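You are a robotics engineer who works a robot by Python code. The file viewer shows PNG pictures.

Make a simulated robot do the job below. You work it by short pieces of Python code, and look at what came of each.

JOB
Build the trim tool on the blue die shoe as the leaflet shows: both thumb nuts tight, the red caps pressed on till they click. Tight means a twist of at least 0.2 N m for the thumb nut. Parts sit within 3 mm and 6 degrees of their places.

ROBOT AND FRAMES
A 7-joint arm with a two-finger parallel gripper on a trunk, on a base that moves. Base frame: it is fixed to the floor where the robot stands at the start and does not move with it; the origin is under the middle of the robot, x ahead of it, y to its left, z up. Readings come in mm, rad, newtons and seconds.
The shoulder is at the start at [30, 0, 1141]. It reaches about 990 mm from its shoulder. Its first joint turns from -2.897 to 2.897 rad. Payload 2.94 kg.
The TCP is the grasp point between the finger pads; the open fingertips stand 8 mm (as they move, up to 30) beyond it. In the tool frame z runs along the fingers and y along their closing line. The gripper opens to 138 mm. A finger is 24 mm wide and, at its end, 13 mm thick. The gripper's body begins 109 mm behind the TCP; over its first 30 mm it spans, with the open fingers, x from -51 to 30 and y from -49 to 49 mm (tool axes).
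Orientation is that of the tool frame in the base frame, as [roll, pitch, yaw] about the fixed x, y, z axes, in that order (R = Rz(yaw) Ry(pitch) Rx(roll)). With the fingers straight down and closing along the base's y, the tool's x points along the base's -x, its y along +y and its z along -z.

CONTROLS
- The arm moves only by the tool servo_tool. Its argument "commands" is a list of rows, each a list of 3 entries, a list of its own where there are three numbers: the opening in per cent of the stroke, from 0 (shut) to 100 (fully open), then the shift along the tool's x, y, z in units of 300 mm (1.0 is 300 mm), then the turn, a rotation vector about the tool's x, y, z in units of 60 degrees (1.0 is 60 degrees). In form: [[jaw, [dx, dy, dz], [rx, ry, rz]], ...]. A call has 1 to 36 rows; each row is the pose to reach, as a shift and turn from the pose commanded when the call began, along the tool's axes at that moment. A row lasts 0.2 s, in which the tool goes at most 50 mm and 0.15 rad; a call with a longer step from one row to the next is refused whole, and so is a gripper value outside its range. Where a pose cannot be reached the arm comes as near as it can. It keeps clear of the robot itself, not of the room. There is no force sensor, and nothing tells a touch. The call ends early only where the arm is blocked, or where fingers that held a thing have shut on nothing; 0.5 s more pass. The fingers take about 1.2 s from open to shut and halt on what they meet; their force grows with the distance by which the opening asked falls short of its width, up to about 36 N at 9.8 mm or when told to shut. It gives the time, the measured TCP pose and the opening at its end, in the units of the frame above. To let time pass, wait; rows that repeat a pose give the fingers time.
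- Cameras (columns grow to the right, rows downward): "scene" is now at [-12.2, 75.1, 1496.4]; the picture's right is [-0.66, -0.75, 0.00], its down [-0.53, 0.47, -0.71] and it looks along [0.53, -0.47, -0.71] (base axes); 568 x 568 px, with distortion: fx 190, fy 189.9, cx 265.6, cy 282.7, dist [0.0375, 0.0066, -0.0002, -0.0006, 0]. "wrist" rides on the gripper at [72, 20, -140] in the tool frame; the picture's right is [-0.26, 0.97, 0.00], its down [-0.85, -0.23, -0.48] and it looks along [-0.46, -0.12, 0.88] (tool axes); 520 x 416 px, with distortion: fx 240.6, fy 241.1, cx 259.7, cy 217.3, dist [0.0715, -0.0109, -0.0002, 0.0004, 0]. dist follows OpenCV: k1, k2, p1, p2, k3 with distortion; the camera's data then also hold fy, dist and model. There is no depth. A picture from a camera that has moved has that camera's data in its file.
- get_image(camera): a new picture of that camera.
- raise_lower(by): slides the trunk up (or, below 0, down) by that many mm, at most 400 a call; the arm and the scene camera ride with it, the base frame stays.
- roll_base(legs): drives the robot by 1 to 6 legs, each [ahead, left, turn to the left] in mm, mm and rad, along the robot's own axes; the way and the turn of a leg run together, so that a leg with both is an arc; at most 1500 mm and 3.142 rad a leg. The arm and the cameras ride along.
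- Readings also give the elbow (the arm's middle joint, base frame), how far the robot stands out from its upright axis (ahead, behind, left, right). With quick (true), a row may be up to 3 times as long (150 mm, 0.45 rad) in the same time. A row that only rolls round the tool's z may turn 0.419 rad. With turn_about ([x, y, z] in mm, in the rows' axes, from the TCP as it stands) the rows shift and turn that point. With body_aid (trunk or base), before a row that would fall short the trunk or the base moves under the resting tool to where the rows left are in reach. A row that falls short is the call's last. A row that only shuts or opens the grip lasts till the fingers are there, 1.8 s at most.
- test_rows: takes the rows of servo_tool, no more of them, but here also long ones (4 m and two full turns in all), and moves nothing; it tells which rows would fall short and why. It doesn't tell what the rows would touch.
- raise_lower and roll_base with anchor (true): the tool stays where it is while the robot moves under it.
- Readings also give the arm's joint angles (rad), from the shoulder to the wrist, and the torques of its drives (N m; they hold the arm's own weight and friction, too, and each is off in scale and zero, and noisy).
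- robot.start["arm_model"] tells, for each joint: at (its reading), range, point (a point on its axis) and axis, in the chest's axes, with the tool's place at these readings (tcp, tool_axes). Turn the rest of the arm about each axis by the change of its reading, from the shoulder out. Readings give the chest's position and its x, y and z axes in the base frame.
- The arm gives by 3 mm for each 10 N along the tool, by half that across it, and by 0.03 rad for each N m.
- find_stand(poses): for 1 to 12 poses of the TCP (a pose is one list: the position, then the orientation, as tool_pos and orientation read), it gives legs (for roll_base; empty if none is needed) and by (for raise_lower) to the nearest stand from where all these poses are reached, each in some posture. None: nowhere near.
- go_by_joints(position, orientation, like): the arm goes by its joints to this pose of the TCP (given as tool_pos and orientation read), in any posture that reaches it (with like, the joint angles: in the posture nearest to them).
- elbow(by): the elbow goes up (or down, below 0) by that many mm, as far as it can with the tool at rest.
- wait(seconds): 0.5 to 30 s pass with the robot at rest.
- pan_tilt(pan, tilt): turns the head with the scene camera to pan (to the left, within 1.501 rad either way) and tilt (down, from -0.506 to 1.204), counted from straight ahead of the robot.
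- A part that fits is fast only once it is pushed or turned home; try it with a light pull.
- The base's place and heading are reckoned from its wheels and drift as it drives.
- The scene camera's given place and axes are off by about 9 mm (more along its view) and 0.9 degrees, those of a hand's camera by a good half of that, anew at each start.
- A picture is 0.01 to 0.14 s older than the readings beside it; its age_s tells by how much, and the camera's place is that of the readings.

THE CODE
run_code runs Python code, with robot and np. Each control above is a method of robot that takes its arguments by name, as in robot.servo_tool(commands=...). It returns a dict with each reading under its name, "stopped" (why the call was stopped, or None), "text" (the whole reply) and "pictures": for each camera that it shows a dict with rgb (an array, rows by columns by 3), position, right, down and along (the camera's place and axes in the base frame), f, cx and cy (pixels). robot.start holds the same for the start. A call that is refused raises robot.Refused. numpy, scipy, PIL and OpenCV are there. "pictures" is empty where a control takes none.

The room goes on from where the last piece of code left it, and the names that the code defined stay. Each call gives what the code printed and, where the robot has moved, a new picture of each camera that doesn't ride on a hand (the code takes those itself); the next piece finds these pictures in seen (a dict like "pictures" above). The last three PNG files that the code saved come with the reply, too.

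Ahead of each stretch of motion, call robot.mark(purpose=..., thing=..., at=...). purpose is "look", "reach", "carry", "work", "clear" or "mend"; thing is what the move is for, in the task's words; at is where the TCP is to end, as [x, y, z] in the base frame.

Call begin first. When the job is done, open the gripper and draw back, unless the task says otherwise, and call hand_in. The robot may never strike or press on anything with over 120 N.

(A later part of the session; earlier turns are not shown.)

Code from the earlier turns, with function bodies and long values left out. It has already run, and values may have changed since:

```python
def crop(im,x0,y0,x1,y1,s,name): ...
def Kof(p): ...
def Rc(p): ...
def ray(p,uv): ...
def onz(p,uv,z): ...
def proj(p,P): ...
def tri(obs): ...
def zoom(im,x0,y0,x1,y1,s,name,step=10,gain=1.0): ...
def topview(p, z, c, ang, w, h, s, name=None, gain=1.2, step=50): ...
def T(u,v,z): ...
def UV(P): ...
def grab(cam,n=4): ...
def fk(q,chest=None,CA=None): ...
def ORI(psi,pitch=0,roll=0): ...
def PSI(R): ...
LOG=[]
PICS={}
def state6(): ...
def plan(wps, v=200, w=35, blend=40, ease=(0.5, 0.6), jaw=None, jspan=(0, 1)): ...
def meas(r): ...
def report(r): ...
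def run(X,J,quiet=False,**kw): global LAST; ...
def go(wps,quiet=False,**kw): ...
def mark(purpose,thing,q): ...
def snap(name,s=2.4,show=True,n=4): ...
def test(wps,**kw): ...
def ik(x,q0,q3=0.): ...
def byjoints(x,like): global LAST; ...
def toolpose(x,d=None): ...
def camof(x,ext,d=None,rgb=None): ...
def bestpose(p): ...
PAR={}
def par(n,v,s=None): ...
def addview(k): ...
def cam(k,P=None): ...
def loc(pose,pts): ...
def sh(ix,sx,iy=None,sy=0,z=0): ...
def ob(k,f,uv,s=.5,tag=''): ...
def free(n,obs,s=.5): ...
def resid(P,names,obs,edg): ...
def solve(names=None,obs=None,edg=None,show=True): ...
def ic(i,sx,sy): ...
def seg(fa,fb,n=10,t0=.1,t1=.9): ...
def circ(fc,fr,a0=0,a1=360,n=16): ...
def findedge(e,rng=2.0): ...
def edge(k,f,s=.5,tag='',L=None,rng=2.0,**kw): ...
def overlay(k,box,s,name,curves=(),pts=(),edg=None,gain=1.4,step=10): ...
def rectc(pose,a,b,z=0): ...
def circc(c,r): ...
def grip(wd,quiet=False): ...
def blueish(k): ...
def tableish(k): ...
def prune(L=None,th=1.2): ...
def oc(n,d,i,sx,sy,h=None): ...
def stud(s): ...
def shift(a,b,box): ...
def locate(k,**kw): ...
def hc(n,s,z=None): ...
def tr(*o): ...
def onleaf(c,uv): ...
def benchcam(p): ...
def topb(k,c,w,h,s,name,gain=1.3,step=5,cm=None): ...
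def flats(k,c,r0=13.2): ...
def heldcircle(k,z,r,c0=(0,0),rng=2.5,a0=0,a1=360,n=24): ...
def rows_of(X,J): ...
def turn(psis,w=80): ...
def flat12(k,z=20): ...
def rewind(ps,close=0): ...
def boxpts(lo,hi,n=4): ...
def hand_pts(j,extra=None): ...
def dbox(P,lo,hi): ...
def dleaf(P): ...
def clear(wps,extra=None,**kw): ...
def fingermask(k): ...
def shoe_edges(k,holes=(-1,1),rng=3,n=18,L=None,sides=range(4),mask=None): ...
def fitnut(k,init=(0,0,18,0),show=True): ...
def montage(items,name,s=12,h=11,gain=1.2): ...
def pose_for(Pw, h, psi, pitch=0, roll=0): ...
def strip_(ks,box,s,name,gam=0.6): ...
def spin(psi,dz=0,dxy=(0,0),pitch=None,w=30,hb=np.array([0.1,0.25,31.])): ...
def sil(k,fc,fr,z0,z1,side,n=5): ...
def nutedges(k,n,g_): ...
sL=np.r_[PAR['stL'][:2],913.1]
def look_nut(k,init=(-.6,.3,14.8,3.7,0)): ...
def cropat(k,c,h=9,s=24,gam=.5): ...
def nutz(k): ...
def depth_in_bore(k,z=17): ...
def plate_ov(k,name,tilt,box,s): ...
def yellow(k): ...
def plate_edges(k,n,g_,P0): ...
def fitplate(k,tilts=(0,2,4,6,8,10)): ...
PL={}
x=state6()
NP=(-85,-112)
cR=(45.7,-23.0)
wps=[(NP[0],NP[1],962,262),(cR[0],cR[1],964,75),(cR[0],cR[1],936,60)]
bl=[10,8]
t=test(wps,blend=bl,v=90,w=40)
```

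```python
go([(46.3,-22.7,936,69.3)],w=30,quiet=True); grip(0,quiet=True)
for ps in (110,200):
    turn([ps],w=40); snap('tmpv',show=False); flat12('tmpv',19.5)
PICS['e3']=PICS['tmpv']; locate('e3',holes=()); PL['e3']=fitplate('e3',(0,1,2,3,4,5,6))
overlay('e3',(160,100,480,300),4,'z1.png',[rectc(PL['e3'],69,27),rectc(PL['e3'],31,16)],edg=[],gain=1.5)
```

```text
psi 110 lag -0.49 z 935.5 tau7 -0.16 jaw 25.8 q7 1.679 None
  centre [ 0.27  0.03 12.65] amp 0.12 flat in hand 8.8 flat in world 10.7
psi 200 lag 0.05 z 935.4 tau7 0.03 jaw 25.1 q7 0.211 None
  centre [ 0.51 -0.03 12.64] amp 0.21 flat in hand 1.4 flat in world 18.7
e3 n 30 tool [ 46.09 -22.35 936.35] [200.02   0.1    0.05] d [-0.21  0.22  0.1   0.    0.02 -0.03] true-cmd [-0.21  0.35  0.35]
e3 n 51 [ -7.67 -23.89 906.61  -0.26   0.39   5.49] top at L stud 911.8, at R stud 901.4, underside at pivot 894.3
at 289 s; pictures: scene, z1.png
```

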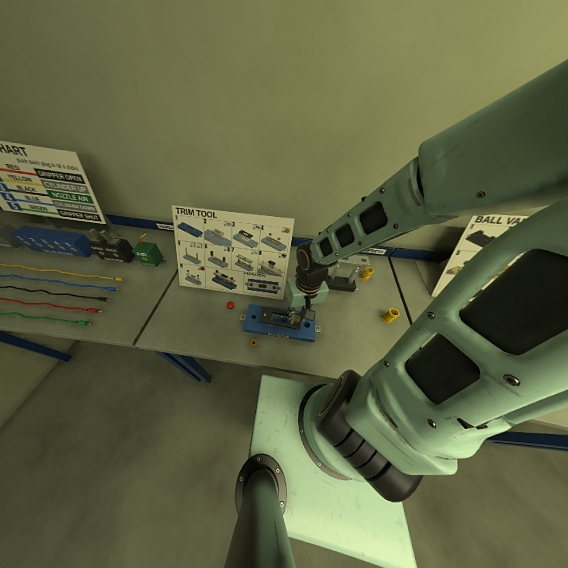

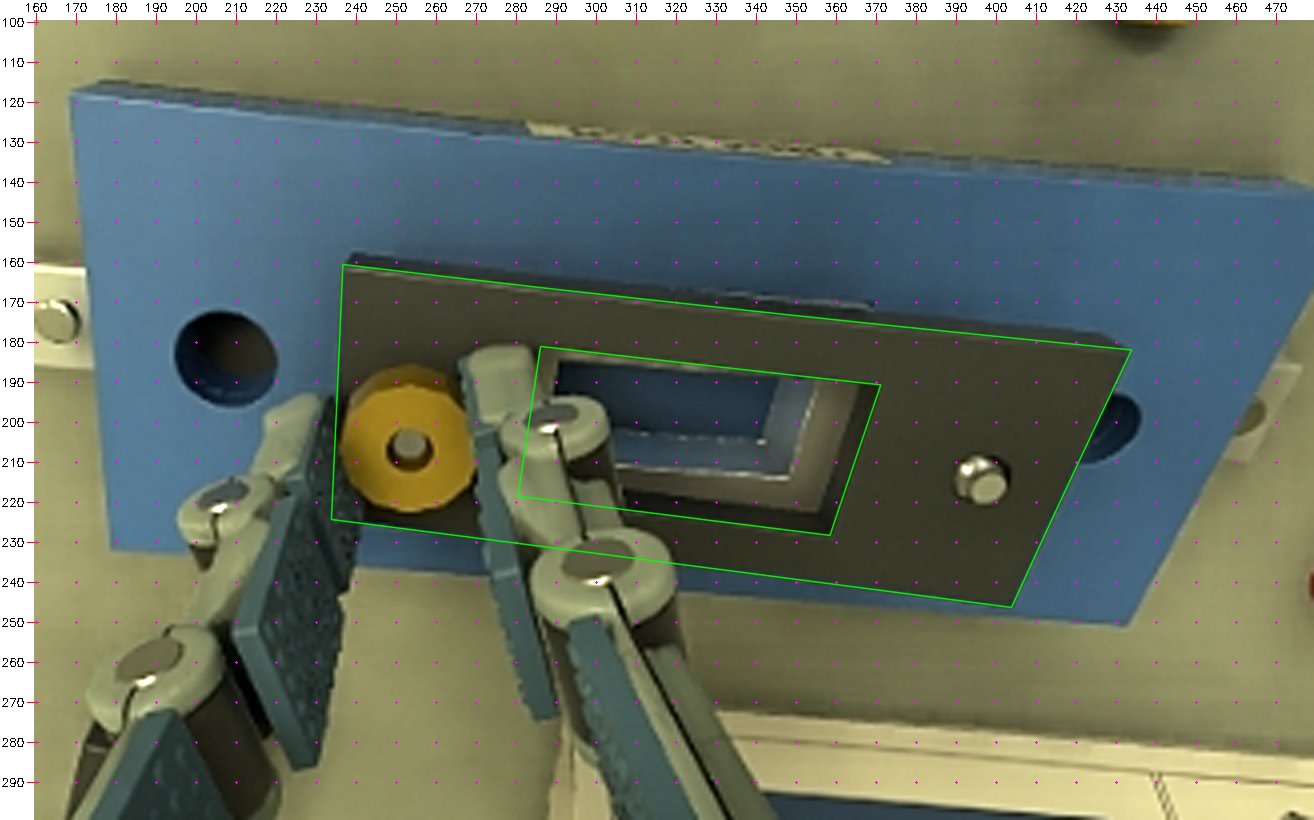

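```python
for i,ps in enumerate((280,365)):
    turn([ps],w=45); k='e%d'%(4+i); snap(k,show=False); flat12(k,19.5); locate(k,holes=()); PL[k]=fitplate(k,(0,1,2,3,4,5,6)); print(depth_in_bore(k,19))
    if PL[k][5]<0.4: break
overlay(k,(60,100,380,320),4,'z1.png',[rectc(PL[k],69,27),rectc(PL[k],31,16)],edg=[],gain=1.5)
```

```text
psi 280 lag 0.03 z 937.0 tau7 0.04 jaw 25.1 q7 -0.935 None
  centre [ 0.47  0.12 12.66] amp 0.17 flat in hand 0.6 flat in world 9.4
e4 n 13 tool [ 45.31 -22.8  937.06] [280.06   0.25  -0.  ] d [-0.   -0.23 -0.28 -0.01  0.   -0.01] true-cmd [-0.99 -0.1   1.06]
e4 n 13 [ -8.84 -23.65 901.87  -0.28   1.04   0.75] top at L stud 902.6, at R stud 901.2, underside at pivot 892.7
(1.4, 4.04)
psi 365 lag 0.00 z 937.2 tau7 0.03 jaw 25.1 q7 -2.035 None
  centre [ 0.46 -0.02 12.68] amp 0.17 flat in hand 0.9 flat in world 4.1
e5 n 31 tool [ 46.32 -23.09 936.88] [ 4.94  0.17 -0.02] d [-0.47 -0.12  0.15 -0.    0.03  0.02] true-cmd [ 0.02 -0.39  0.88]
e5 n 40 [ -8.15 -23.39 903.78  -0.09  -0.06   1.66] top at L stud 905.3, at R stud 902.2, underside at pivot 894.0
(1.3, 4.2)
at 294 s; pictures: scene, z1.png
```

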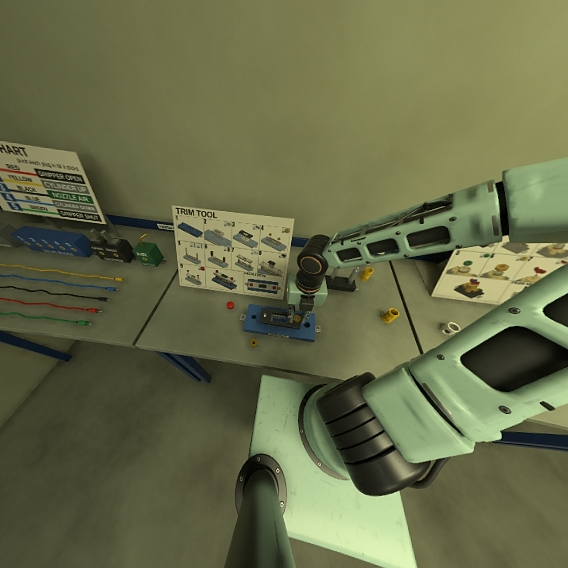

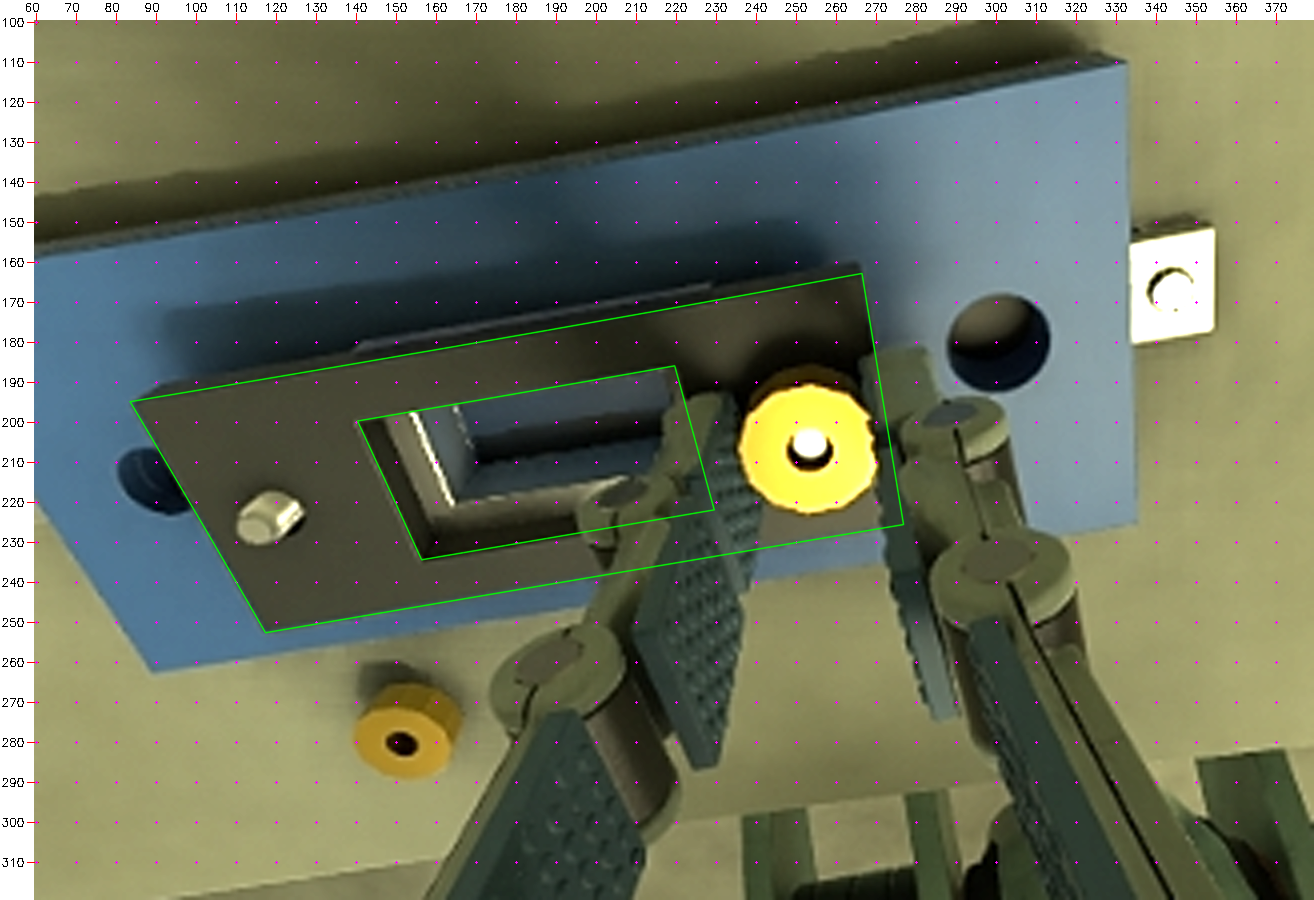

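```python
report(LAST); x=state6()
for ps in (445,430,415):
    t=test([(*x[:3],ps)],w=45)
    if 'every' in t['text']: break
turn([ps],w=45); k='e6'; snap(k,show=False); flat12(k,19.5); locate(k,holes=()); PL[k]=fitplate(k,(0,1,2)); print(depth_in_bore(k,19)); report(LAST)
overlay(k,(60,0,380,260),4,'z1.png',[rectc(PL[k],69,27),rectc(PL[k],31,16)],edg=[],gain=1.5)
```

```text
t 294.0 stopped None jaw 25.1 
 cmd  [ 46.3 -22.7 936.  365.    0.    0. ] 
 meas [ 47.27 -23.09 937.2    5.     0.17  -0.03] 
 fk   [ 47.24 -23.18 936.21   4.85   0.18  -0.06] 
 q [0.997, 0.642, 1.485, 2.491, -0.927, 0.841, -2.035] tau [1.79, -11.19, 3.41, -4.66, -1.08, 0.44, 0.03] 
 chest [69.7, -360.1, 1140.3] elbow [ 289.1  -150.75 1428.1 ]
12 every row is in reach 
psi 445 lag -0.13 z 938.4 tau7 0.11 jaw 25.1 q7 -3.005 None
  centre [ 0.62  0.16 12.67] amp 0.19 flat in hand 0.7 flat in world 24.2
e6 n 22 tool [ 46.48 -23.05 937.54] [84.83  0.13 -0.19] d [ 0.19 -0.35 -0.11 -0.   -0.02 -0.03] true-cmd [ 0.18 -0.35  1.54]
e6 n 40 [ -8.31 -23.28 902.81  -0.26  -2.95  -0.15] top at L stud 902.7, at R stud 903.0, underside at pivot 894.2
(1.3, 4.2)
t 296.9 stopped None jaw 25.1 
 cmd  [ 46.3 -22.7 936.  445.    0.    0. ] 
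 meas [ 46.29 -22.94 938.4   84.87   0.06  -0.15] 
 fk   [ 46.2  -22.03 937.9   84.84   0.15  -0.18] 
 q [0.874, 1.71, 1.876, 2.494, -1.412, 1.868, -3.005] tau [0.65, -17.28, 5.69, -1.81, -1.22, 0.56, 0.11] 
 chest [70.4, -359.2, 1142.7] elbow [ 380.3   -43.39 1103.1 ]
at 297 s; pictures: scene, z1.png
```

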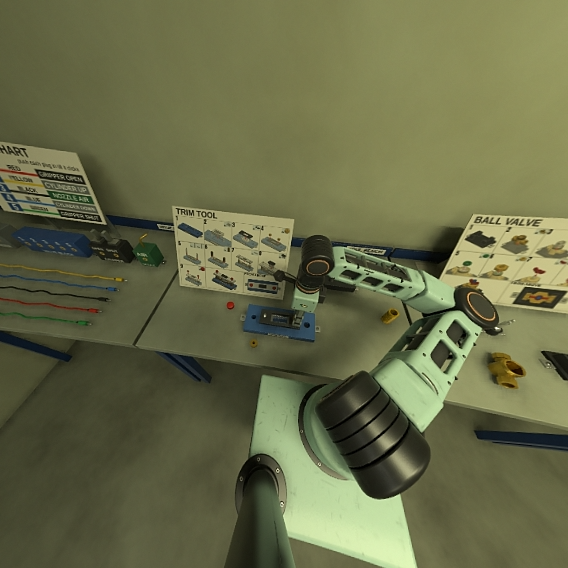

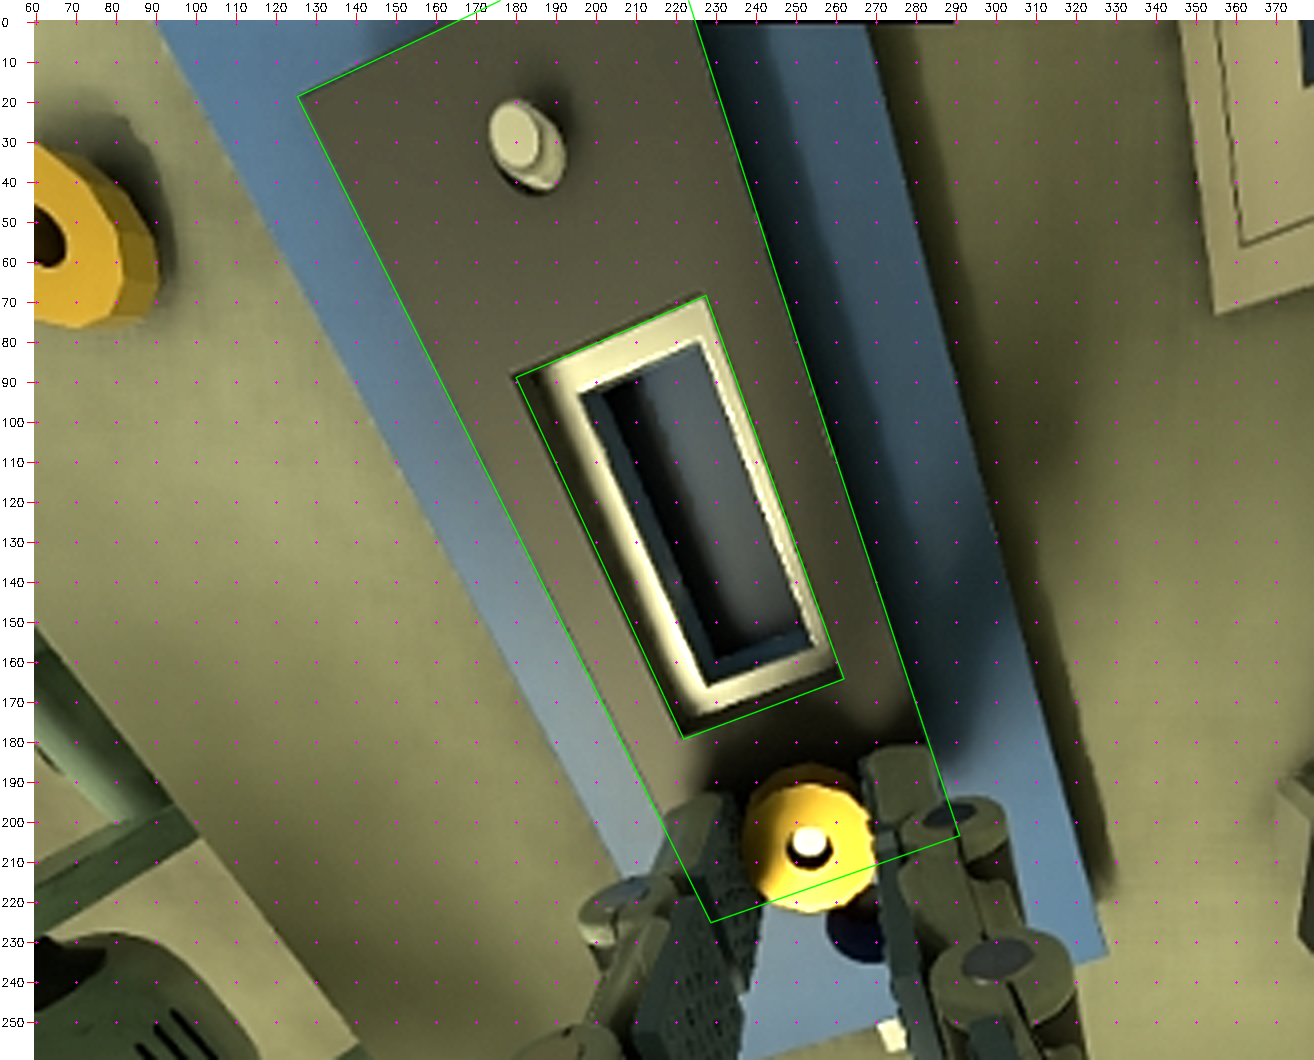

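```python
x=state6(); grip(36,quiet=True); mark('reach','thumb nut',(NP[0],NP[1],893))
go([(x[0],x[1],975,438)],v=80,w=40,quiet=True)
q0=np.array(LAST['joint angles']); tg=(NP[0],NP[1],970,390); q,e=ik(tg,[-.2,.3,.6,2.4,-.3,.5,-2.4],q3=.7); print(q0,q,e)
def jointpath(q0,q,n=9):
    for t in np.linspace(0,1,n):
        p,R,P,_=fk(q0+(q-q0)*t,LAST['chest position'],LAST['chest axes']); print(UV(p),PSI(R),UV(P[3]))
jointpath(q0,q)
```

```text
[ 0.9   1.51  1.93  2.46 -1.25  1.75 -2.91] [-0.17  0.03  0.7   2.47 -0.03  0.65 -2.78] 1.0575826909049235e-13
[ 46.39 -23.25 975.05] [78.07  0.05 -0.06] [ 389.    -48.86 1173.12]
[ 27.38 -76.09 956.83] [84.01  7.98  7.49] [ 345.14  -22.94 1234.08]
[  24.15 -122.42  945.97] [85.84 15.86 13.59] [ 293.8   -12.79 1292.11]
[  25.57 -157.25  941.02] [83.16 23.12 16.48] [ 239.99  -19.88 1345.68]
[  23.11 -178.44  938.4 ] [75.6  28.33 14.9 ] [ 188.89  -44.19 1393.35]
[  11.92 -184.53  935.87] [63.9  29.36  9.29] [ 145.47  -84.21 1433.79]
[ -10.07 -174.38  935.3 ] [50.9  24.58  2.74] [ 114.03 -137.08 1465.76]
[ -43.06 -148.69  943.46] [39.5  14.19 -1.02] [  97.89 -198.73 1488.19]
[ -85. -112.  970.] [30.  0.  0.] [  99.04 -264.26 1500.16]
at 299 s; pictures: scene
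```

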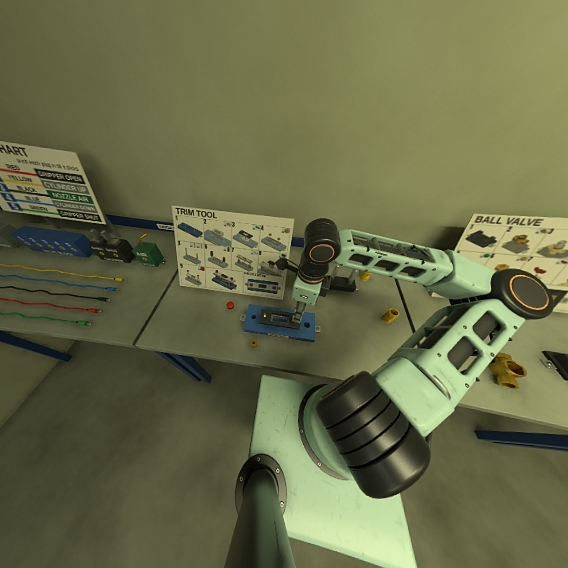

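```python
wps=[(NP[0],NP[1],970,368),(NP[0],NP[1],918,360)]
t=test(wps,blend=30,v=120,w=40)
if 'every' in t['text']:
    go(wps,blend=30,v=120,w=40)
    if LAST['elbow'][2]<1400:
        LAST=robot.elbow(by=float(1470-LAST['elbow'][2])); report(LAST)
    snap('e7',2.4); p,R=locate('e7',holes=(-1,)); z=p[2]-874.3; c,_=heldcircle('e7',z,4.2); print(c,p+R@np.r_[c[:2],z]); flat12('e7',z); n2=p+R@np.r_[c[:2],z]
```

```text
14 every row is in reach 
t 302.5 stopped None jaw 35.9 
 cmd  [ -85. -112.  918.  360.    0.    0.] 
 meas [ -84.37 -112.48  918.5     0.07   -0.11   -0.15] 
 fk   [ -84.34 -112.78  918.44    0.05    0.01   -0.14] 
 q [0.405, 1.166, 1.62, 2.515, -1.286, 1.276, -1.07] tau [0.76, -14.32, 5.71, -1.93, 0.06, 0.12, 0.04] 
 chest [68.9, -360.0, 1140.4] elbow [ 226.39   20.82 1283.1 ]
t 304.3 stopped None jaw 35.9 
 cmd  [ -85. -112.  918.  360.    0.    0.] 
 meas [ -84.14 -112.94  918.1     0.19   -0.11   -0.09] 
 fk   [ -83.48 -113.27  917.81    0.16   -0.06   -0.17] 
 q [0.253, 0.433, 1.223, 2.519, -0.764, 0.611, -1.545] tau [0.35, -9.51, 2.93, -3.72, -0.04, 0.15, 0.06] 
 chest [68.9, -359.9, 1141.1] elbow [ 135.75 -130.55 1460.1 ]
e7 n 43 tool [ -84.95 -111.7   918.19] [ 0.11 -0.12 -0.13] d [-0.54  0.95  0.3   0.03 -0.01 -0.05] true-cmd [0.05 0.3  0.19]
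[ 0.24 -0.22  4.27] [ -85.07 -111.37  874.3 ]
  centre [ 0.32 -0.13 12.68] amp 0.16 flat in hand 0.4 flat in world 29.8
at 304 s; pictures: scene, w_e7.png
```

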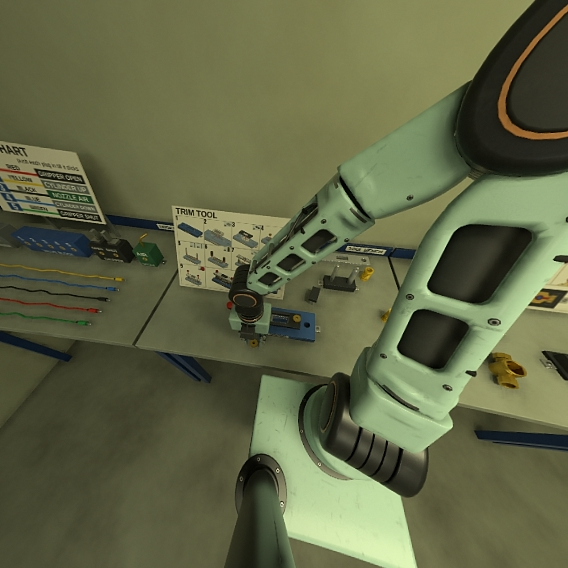

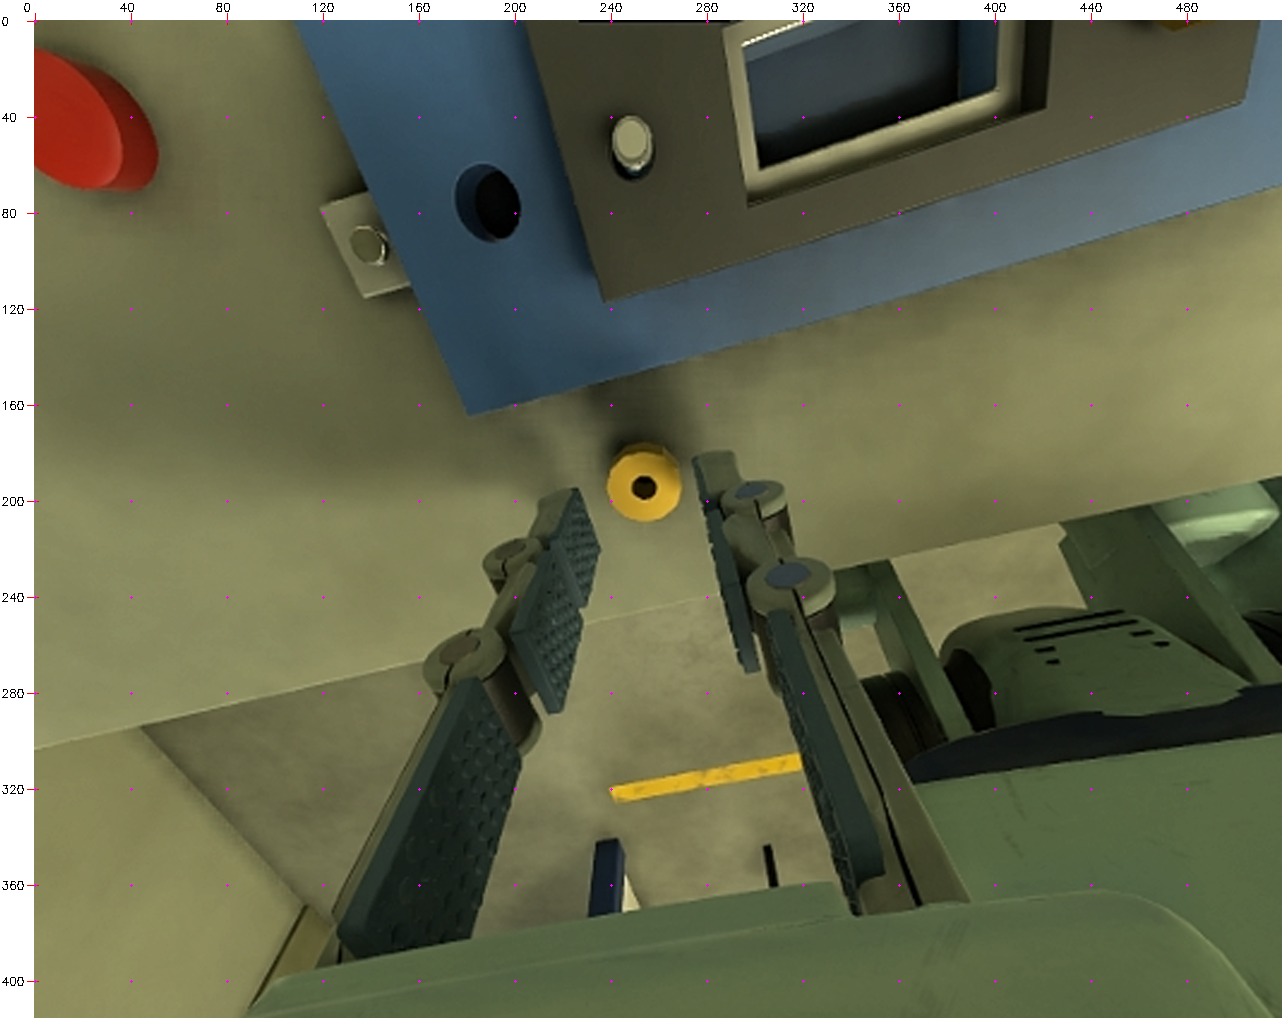

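```python
go([(n2[0]-.05,n2[1]-.3,892.6,360)],v=60,quiet=True); r=grip(0,quiet=True); print(r['gripper_width'],meas(r))
wps=[(NP[0],NP[1],968,372),(sL[0]+.2,sL[1]-.3,968,395),(sL[0]+.2,sL[1]-.3,952,395)]; bl=[35,12]
t=test(wps,blend=bl,v=120,w=40)
if 'every' in t['text'] and 24<r['gripper_width']<27:
    mark('carry','thumb nut',(sL[0],sL[1],940)); go(wps,blend=bl,v=120,w=40); PAR['stR'][2]=917.7; off=look_nut('e8',(0,.3,17,0,0))
```

```text
25.2 [ -85.04 -110.7   892.8     0.19   -0.11   -0.15]
10 every row is in reach 
t 308.9 stopped None jaw 25.2 
 cmd  [-61.65 -22.84 952.   395.     0.     0.  ] 
 meas [-60.96 -22.93 950.4   35.2    0.06  -0.09] 
 fk   [-60.15 -23.68 951.02  35.13   0.17   0.05] 
 q [0.578, 0.66, 1.414, 2.339, -0.876, 0.906, -2.325] tau [0.94, -13.31, 4.72, -3.92, 0.11, 0.15, 0.1] 
 chest [69.1, -359.9, 1141.1] elbow [ 220.38  -88.34 1421.2 ]
e8 n 83 true-cmd [ 0.15  0.85 -0.49] nut [ 0.71  0.36 17.82  0.12  0.1 ] top z 932.7 
  stud-bottom [-0.46 -0.92 -4.08] axis deg [0.03 0.03] lean [0.0002, 0.0001, 1.0]
at 309 s; pictures: scene, z1.png
```

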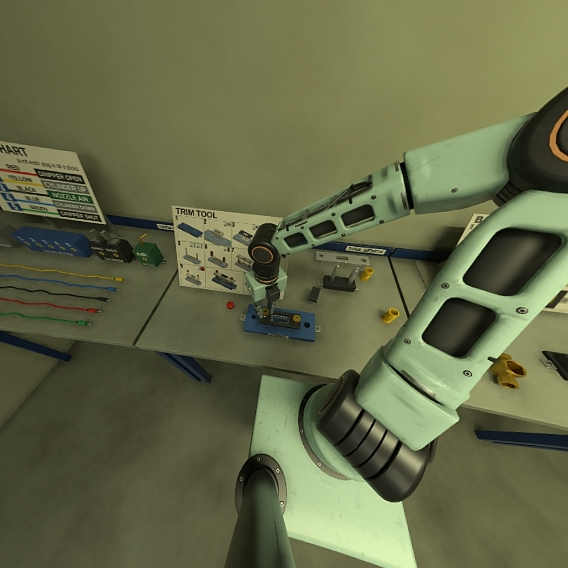

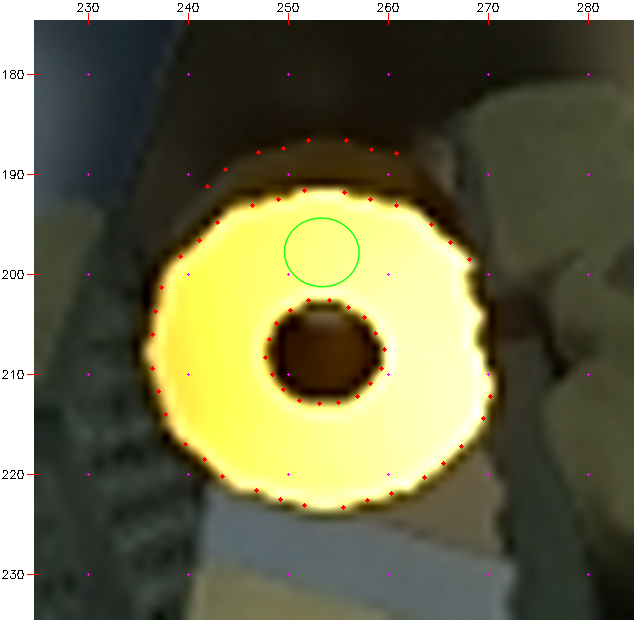

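```python
x=state6(); x[:2]+=off[:2]
go([(*x[:2],950.5,395),(*x[:2],937.8,395)],v=15,blend=.5); off=look_nut('e9',(0,.3,17,0,0))
```

```text
t 310.6 stopped None jaw 25.2 
 cmd  [-62.11 -23.76 937.8  395.     0.     0.  ] 
 meas [-61.39 -23.67 942.2   35.2   -0.06  -0.21] 
 fk   [-61.76 -22.33 941.56  35.06  -0.03  -0.12] 
 q [0.543, 0.667, 1.372, 2.344, -0.906, 0.883, -2.3] tau [-0.69, -9.87, 2.69, -2.37, -0.1, -0.45, 0.1] 
 chest [69.6, -359.8, 1141.0] elbow [ 214.1   -81.82 1419.8 ]
e9 n 84 true-cmd [0.15 1.06 4.08] nut [ 0.82  0.42 17.75  0.51  0.31] top z 923.1 
  stud-bottom [ 0.07 -0.52  5.47] axis deg [-0.18  0.5 ] lean [-0.0008, -0.0004, 1.0]
at 311 s; pictures: scene, z1.png
```

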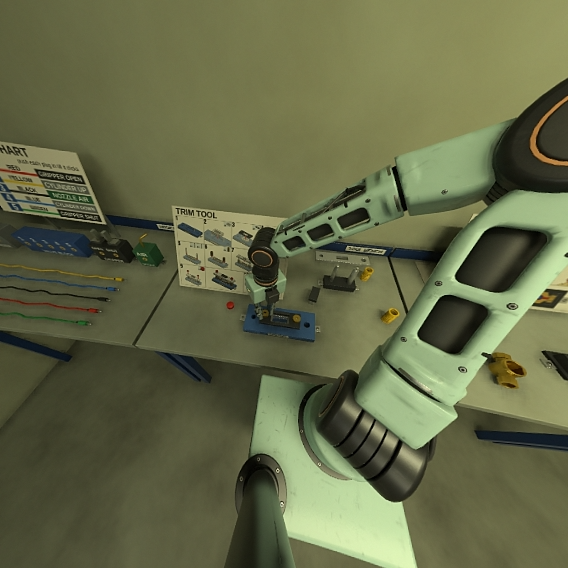

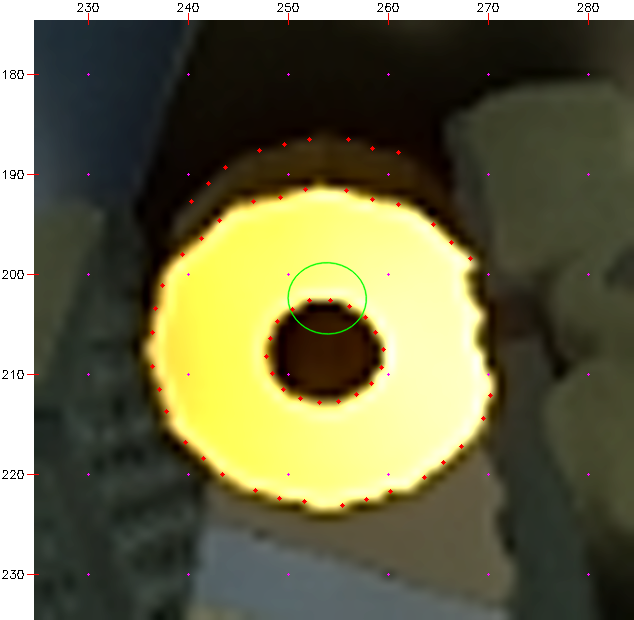

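```python
mark('work','thumb nut',(sL[0],sL[1],937))
turn([45],w=90); nutz('e10'); print(depth_in_bore('e10',18),LAST['chest axes'][2]); report(LAST)
```

```text
psi 45 lag 0.11 z 941.1 tau7 0.13 jaw 24.8 q7 2.991 None
e10 n 45 tool [-61.94 -22.76 940.52] [45.2  -0.04 -0.07] d [ 0.51 -0.12 -0.06  0.   -0.01  0.01] true-cmd [0.17 1.   2.72]
  nut top on stud axis [-61.9  -22.57 921.3 ]
  centre [ 1.08  0.19 12.51] amp 0.18 flat in hand -0.1 flat in world 15.2
(-1.3, 8.39) [-0.0003, -0.0002, 1.0]
t 315.2 stopped None jaw 24.8 
 cmd  [-62.11 -23.76 937.8   45.     0.     0.  ] 
 meas [-62.45 -22.81 941.1   45.11   0.06  -0.03] 
 fk   [-62.1  -22.45 940.2   45.31  -0.1   -0.07] 
 q [-0.525, 0.213, 0.091, 2.347, -0.037, 0.581, 2.991] tau [-0.62, -12.0, 1.02, -2.57, 0.2, 0.09, 0.13] 
 chest [70.0, -359.7, 1140.9] elbow [  67.13 -197.3  1487.4 ]
at 315 s; pictures: scene, z1.png
```

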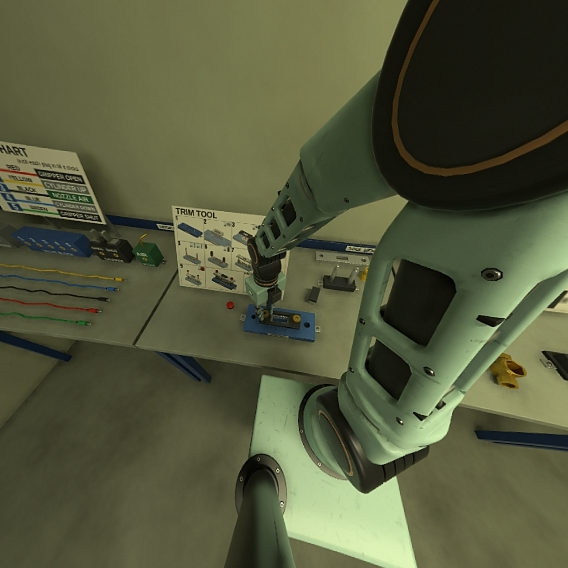

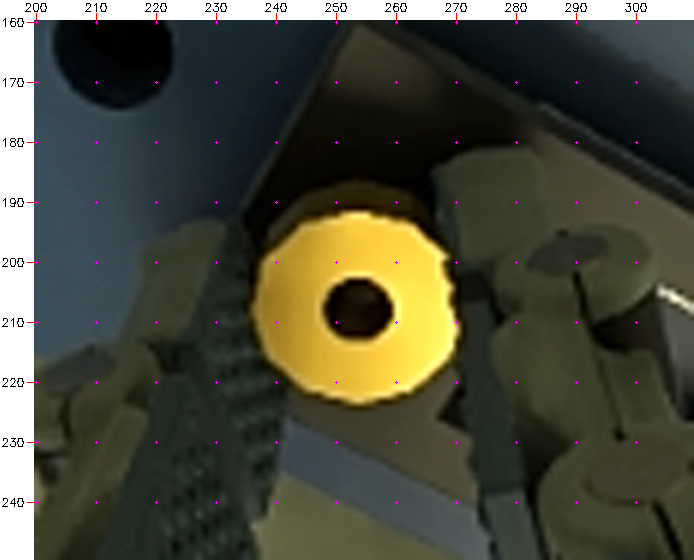

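```python
def rewind(ps,xyz=None):
    x=state6(); grip(35,quiet=True)
    if xyz is not None: y=np.r_[xyz,x[3]+6,0,0]; run(np.array([y]),np.array([35.]),quiet=True); x=y
    r=go([(x[0],x[1],x[2],ps)],w=115,ease=(.4,.4),quiet=True); assert not r['stopped']; m=meas(r); r=grip(0,quiet=True); print('free at',m[:3],'jaw',r['gripper_width'],'tau7',r['joint torques'][6])
for i in range(2):
    rewind(405); turn([45],w=95)
nutz('e11'); print(depth_in_bore('e11',18),LAST['chest axes'][2])
```

```text
free at [-62.43 -23.63 937.4 ] jaw 25.0 tau7 0.1
psi 45 lag -0.46 z 937.1 tau7 0.12 jaw 25.0 q7 2.998 None
free at [-61.64 -23.11 938.4 ] jaw 25.2 tau7 0.09
psi 45 lag -0.41 z 936.2 tau7 0.1 jaw 25.2 q7 2.985 None
e11 n 45 tool [-61.85 -22.63 936.89] [44.79  0.07  0.02] d [ 0.26  0.03  0.37  0.01 -0.01  0.13] true-cmd [ 0.26  1.13 -0.91]
  nut top on stud axis [-61.78 -22.5  918.75]
  centre [ 0.57  0.2  12.68] amp 0.16 flat in hand -0.1 flat in world 14.7
(0.1, 6.14) [0.0005, 0.0, 1.0]
at 335 s; pictures: scene, z1.png
```

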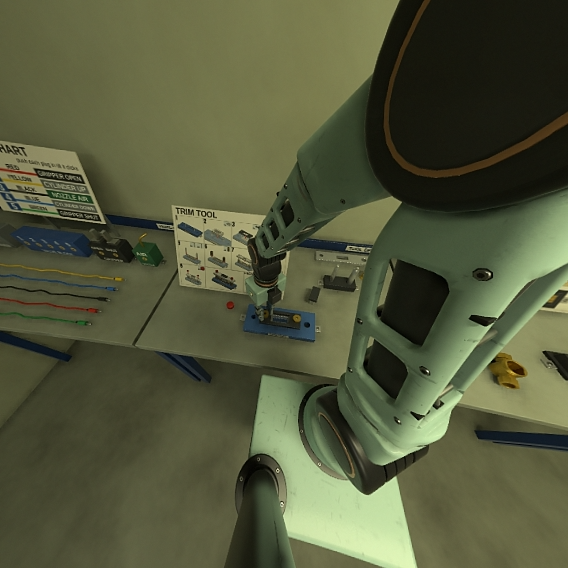

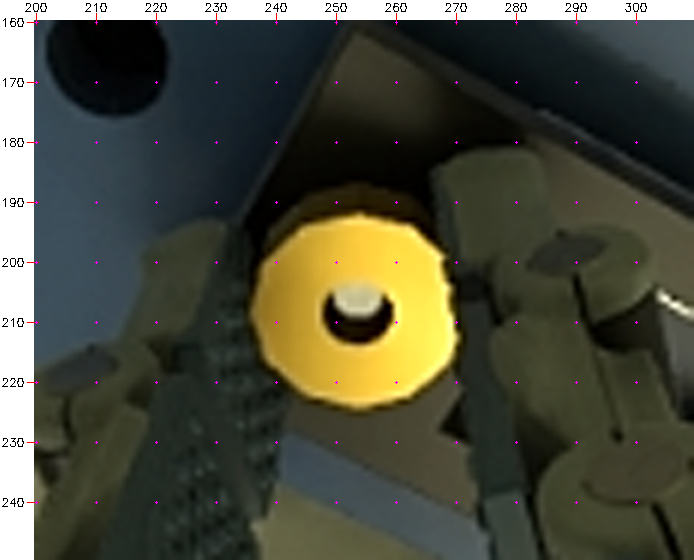

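```python
rewind(405)
for ps in (135,90,45):
    tight=turn([ps],w=90 if ps==135 else 45); snap('tmpv',show=False); flat12('tmpv',19)
    if tight: break
nutz('e12'); print(depth_in_bore('e12',19),LAST['chest axes'][2])
```

```text
free at [-62.01 -24.45 936.8 ] jaw 25.1 tau7 0.11
psi 135 lag -0.51 z 936.5 tau7 0.12 jaw 25.1 q7 1.531 None
  centre [ 0.15 -0.06 12.73] amp 0.20 flat in hand 0.8 flat in world 13.7
psi 90 lag -0.03 z 936.4 tau7 0.12 jaw 25.1 q7 2.244 None
  centre [ 0.12 -0.05 12.63] amp 0.19 flat in hand -0.2 flat in world 0.2
psi 45 lag -0.06 z 936.5 tau7 0.15 jaw 25.1 q7 2.993 None
  centre [ 0.16 -0.14 12.71] amp 0.17 flat in hand 0.2 flat in world 14.7
e12 n 45 tool [-61.96 -23.06 936.19] [44.98  0.1  -0.15] d [ 0.53  0.08  0.18  0.01 -0.02  0.05] true-cmd [ 0.16  0.71 -1.61]
  nut top on stud axis [-62.04 -22.64 917.4 ]
  centre [ 1.11  0.17 12.55] amp 0.16 flat in hand 0.3 flat in world 14.6
(1.1, 4.52) [0.0005, 0.0, 1.0]
at 348 s; pictures: scene, z1.png
```

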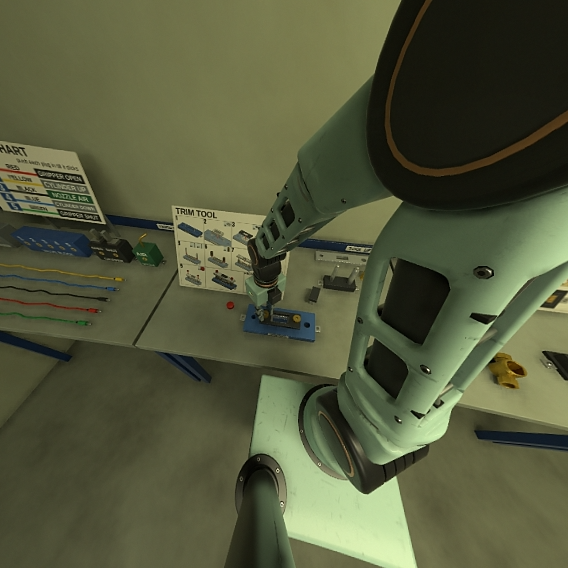

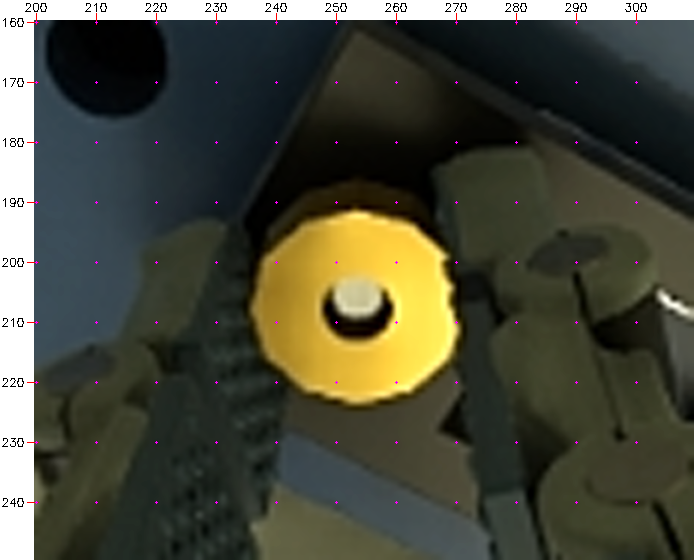

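```python
print(state6())
report(LAST)
```

```text
[-62.11 -23.76 937.8   45.     0.     0.  ]
t 347.6 stopped None jaw 25.1 
 cmd  [-62.11 -23.76 937.8   45.     0.     0.  ] 
 meas [-61.45 -23.06 936.5   44.94   0.17  -0.21] 
 fk   [-62.8  -22.49 936.35  45.03   0.02  -0.07] 
 q [-0.541, 0.22, 0.075, 2.351, -0.033, 0.571, 2.993] tau [-0.77, -16.28, 1.25, -3.92, 0.43, 0.72, 0.15] 
 chest [71.3, -358.9, 1140.6] elbow [  65.5  -199.38 1487.9 ]
at 348 s; pictures: none, as the robot has not moved
```

```python
mark('work','left thumb nut',state6())
rewind(314.7)
snap('f0',show=False); flat12('f0',19)
for i,ps in enumerate([284.7,254.7,224.7,194.7,164.7]):
    hit=turn([ps],w=60)
    k='f%d'%(i+1); snap(k,show=False); flat12(k,19); print(depth_in_bore(k,19))
    if hit: break
snap(k)
```

```text
free at [-61.14 -22.26 938.5 ] jaw 25.3 tau7 0.15
  centre [ 0.72  0.21 12.5 ] amp 0.21 flat in hand 0.7 flat in world 14.0
psi 284.7 lag 0.26 z 938.9 tau7 0.31 jaw 25.3 q7 -0.799 None
  centre [ 0.78  0.33 12.59] amp 0.19 flat in hand -0.5 flat in world 15.5
(1.3, 4.2)
at 353 s; pictures: scene, w_f1.png
```

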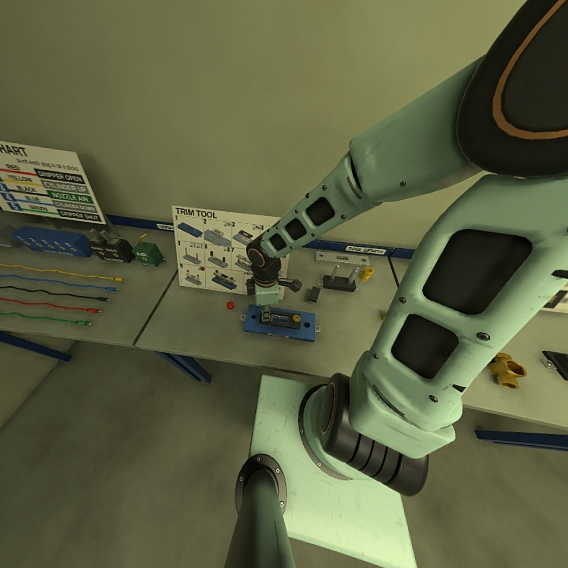

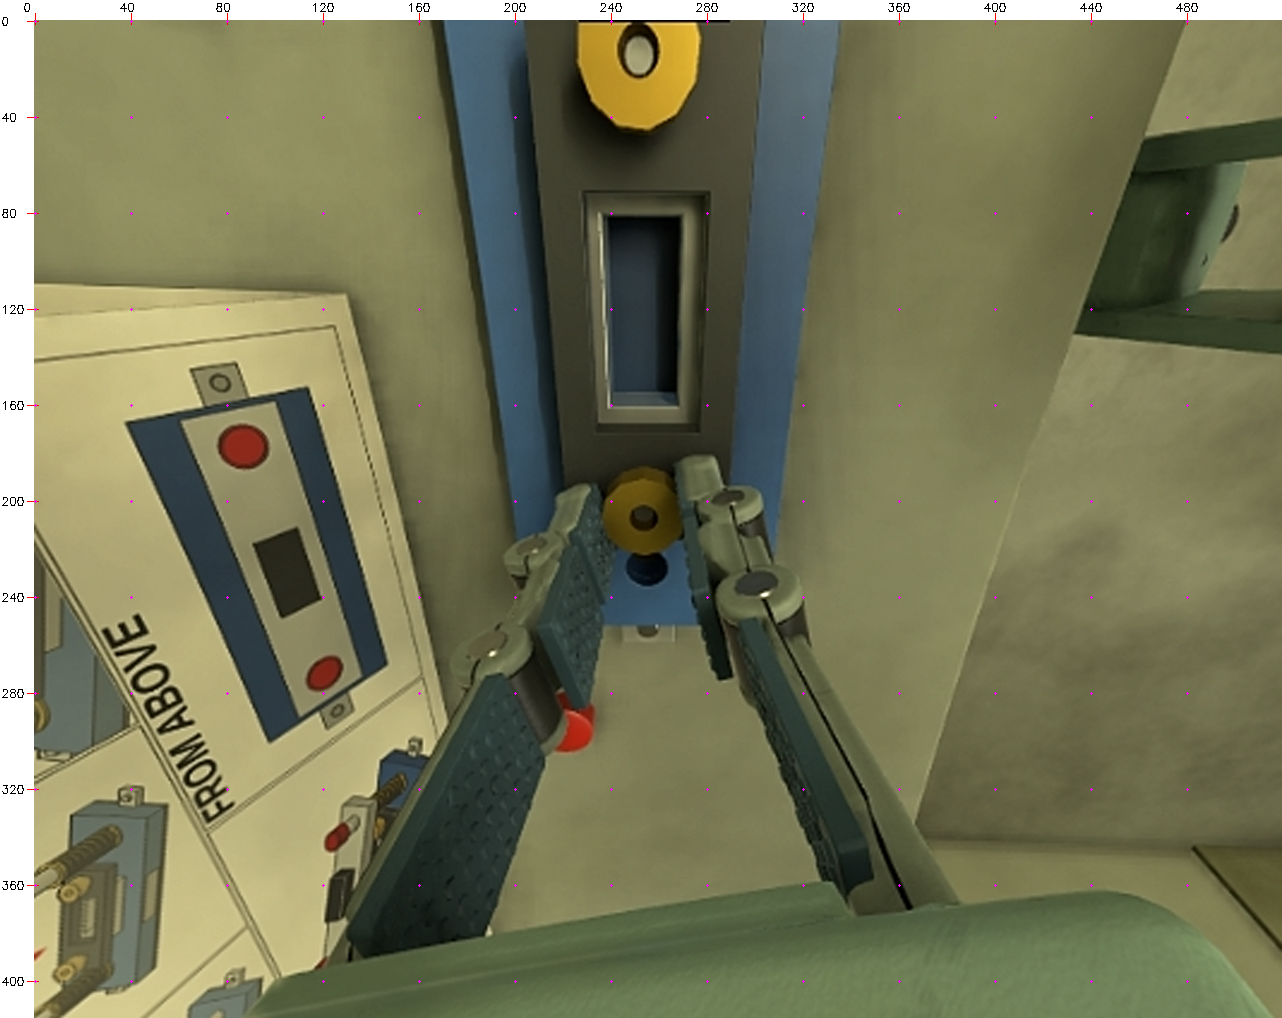

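```python
for i,ps in enumerate([279.7,274.7]):
    hit=turn([ps],w=30)
    k='f%d'%(i+2); snap(k,show=False); flat12(k,19); print(depth_in_bore(k,19))
locate('f3'); fitplate('f3',(0,1,2))
montage if False else None
zoom(PICS['f3']['rgb'],200,160,310,250,10,'z.png',10,1.5)
```

```text
psi 279.7 lag 0.73 z 938.9 tau7 0.35 jaw 25.3 q7 -0.735 None
  centre [ 0.78  0.32 12.56] amp 0.22 flat in hand -2.6 flat in world 13.0
(1.3, 4.2)
psi 274.7 lag 0.46 z 938.9 tau7 0.32 jaw 25.9 q7 -0.653 None
  centre [ 0.72  0.26 12.55] amp 0.25 flat in hand -4.9 flat in world 10.1
(3.1, 1.3)
f3 n 22 tool [-61.87 -22.57 938.46] [275.07  -0.02   0.22] d [ 0.03 -0.1   0.1  -0.   -0.01 -0.01] true-cmd [0.24 1.2  0.66]
f3 n 28 [ -7.75 -23.18 900.85   0.04  -0.33   1.1 ] top at L stud 901.9, at R stud 899.8, underside at pivot 891.4
at 355 s; pictures: scene, z.png
```

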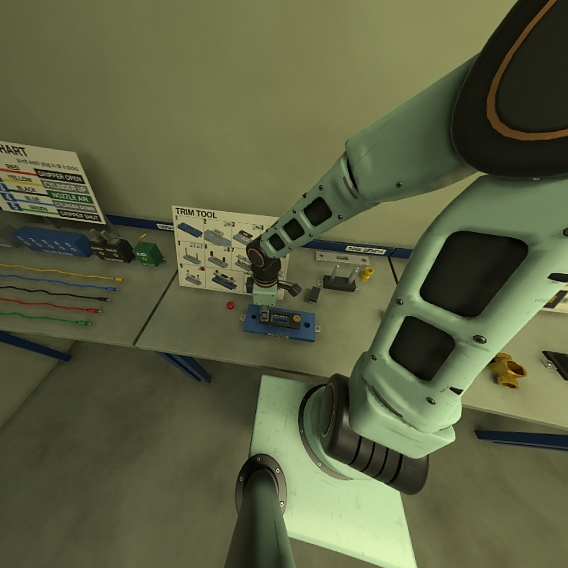

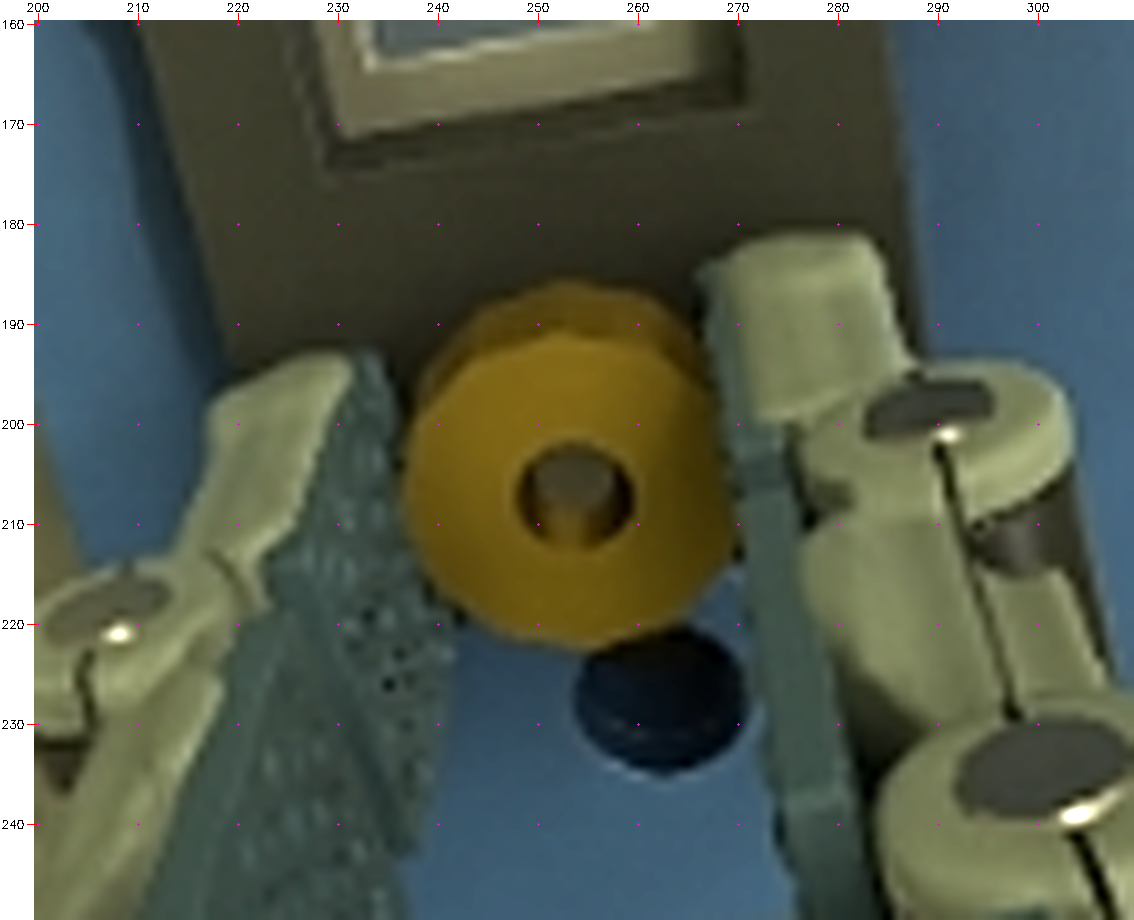

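```python
t7=np.array([l[1]['joint torques'][6] for l in LOG]); print(len(t7)); print(t7[-80:])
for i,ps in enumerate([269.7,264.7]):
    hit=turn([ps],w=30)
    k='f%d'%(i+4); snap(k,show=False); flat12(k,19)
r=robot.get_image(camera='wrist'); print(r.keys()); print(r['text'][:600])
```

```text
174
[ 0.03  0.11  0.27  0.11  0.04  0.04  0.2   0.15  0.24  0.19  0.35 -0.02 -0.09  0.1   0.11 -0.03  0.11  0.08  0.09  0.18  0.13 -0.19 -0.12 -0.21 -0.15  0.05
  0.1   0.08  0.09  0.02 -0.14 -0.03 -0.08  0.08  0.09  0.1   0.09  0.08  0.09 -0.08 -0.08  0.05  0.1   0.06  0.06  0.06  0.14 -0.16  0.03  0.04  0.03  0.11
  0.09  0.05  0.04  0.09  0.09  0.1   0.1   0.13  0.09  0.09  0.1   0.12  0.05  0.03  0.09  0.1   0.09  0.12  0.11  0.12  0.12  0.15  0.07  0.12  0.15  0.31
  0.35  0.32]
psi 269.7 lag 0.65 z 938.8 tau7 0.33 jaw 25.9 q7 -0.585 None
  centre [ 0.73  0.28 12.59] amp 0.23 flat in hand -8.3 flat in world 8.6
psi 264.7 lag 0.72 z 938.8 tau7 0.3 jaw 26.1 q7 -0.511 None
  centre [ 0.54  0.25 12.63] amp 0.16 flat in hand -11.6 flat in world 7.0
dict_keys(['stopped', 'text', 'taken', 'pictures'])
taken
at 357 s; pictures: scene
```

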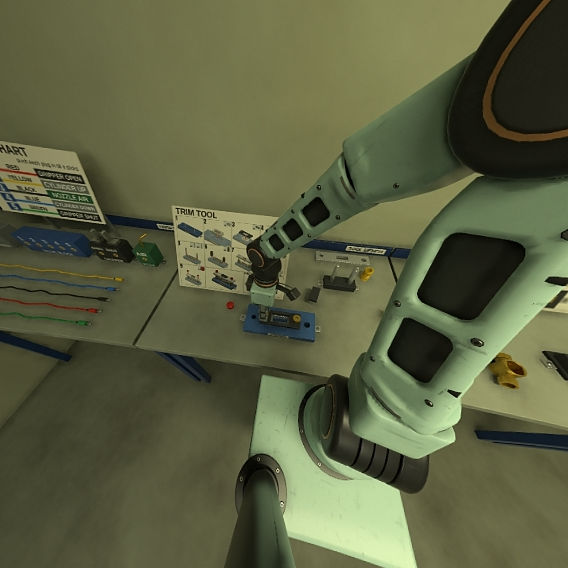

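```python
for i,ps in enumerate([243,238,213,208]):
    hit=turn([ps],w=30)
    k='f%d'%(i+6); snap(k,show=False); flat12(k,19)
```

```text
psi 243 lag 0.76 z 938.6 tau7 0.36 jaw 25.1 q7 -0.187 None
  centre [-0.15  0.18 12.57] amp 0.16 flat in hand -3.8 flat in world 7.5
psi 238 lag 0.84 z 936.9 tau7 0.32 jaw 25.6 q7 -0.11 None
  centre [-0.65  0.23 12.59] amp 0.17 flat in hand -8.0 flat in world 6.8
psi 213 lag 0.86 z 936.6 tau7 0.38 jaw 25.1 q7 0.267 None
  centre [-0.47  0.15 12.61] amp 0.17 flat in hand -2.2 flat in world 6.1
psi 208 lag 0.93 z 936.6 tau7 0.34 jaw 25.6 q7 0.346 None
  centre [-0.78  0.06 12.54] amp 0.18 flat in hand -6.8 flat in world 5.7
at 361 s; pictures: scene
```

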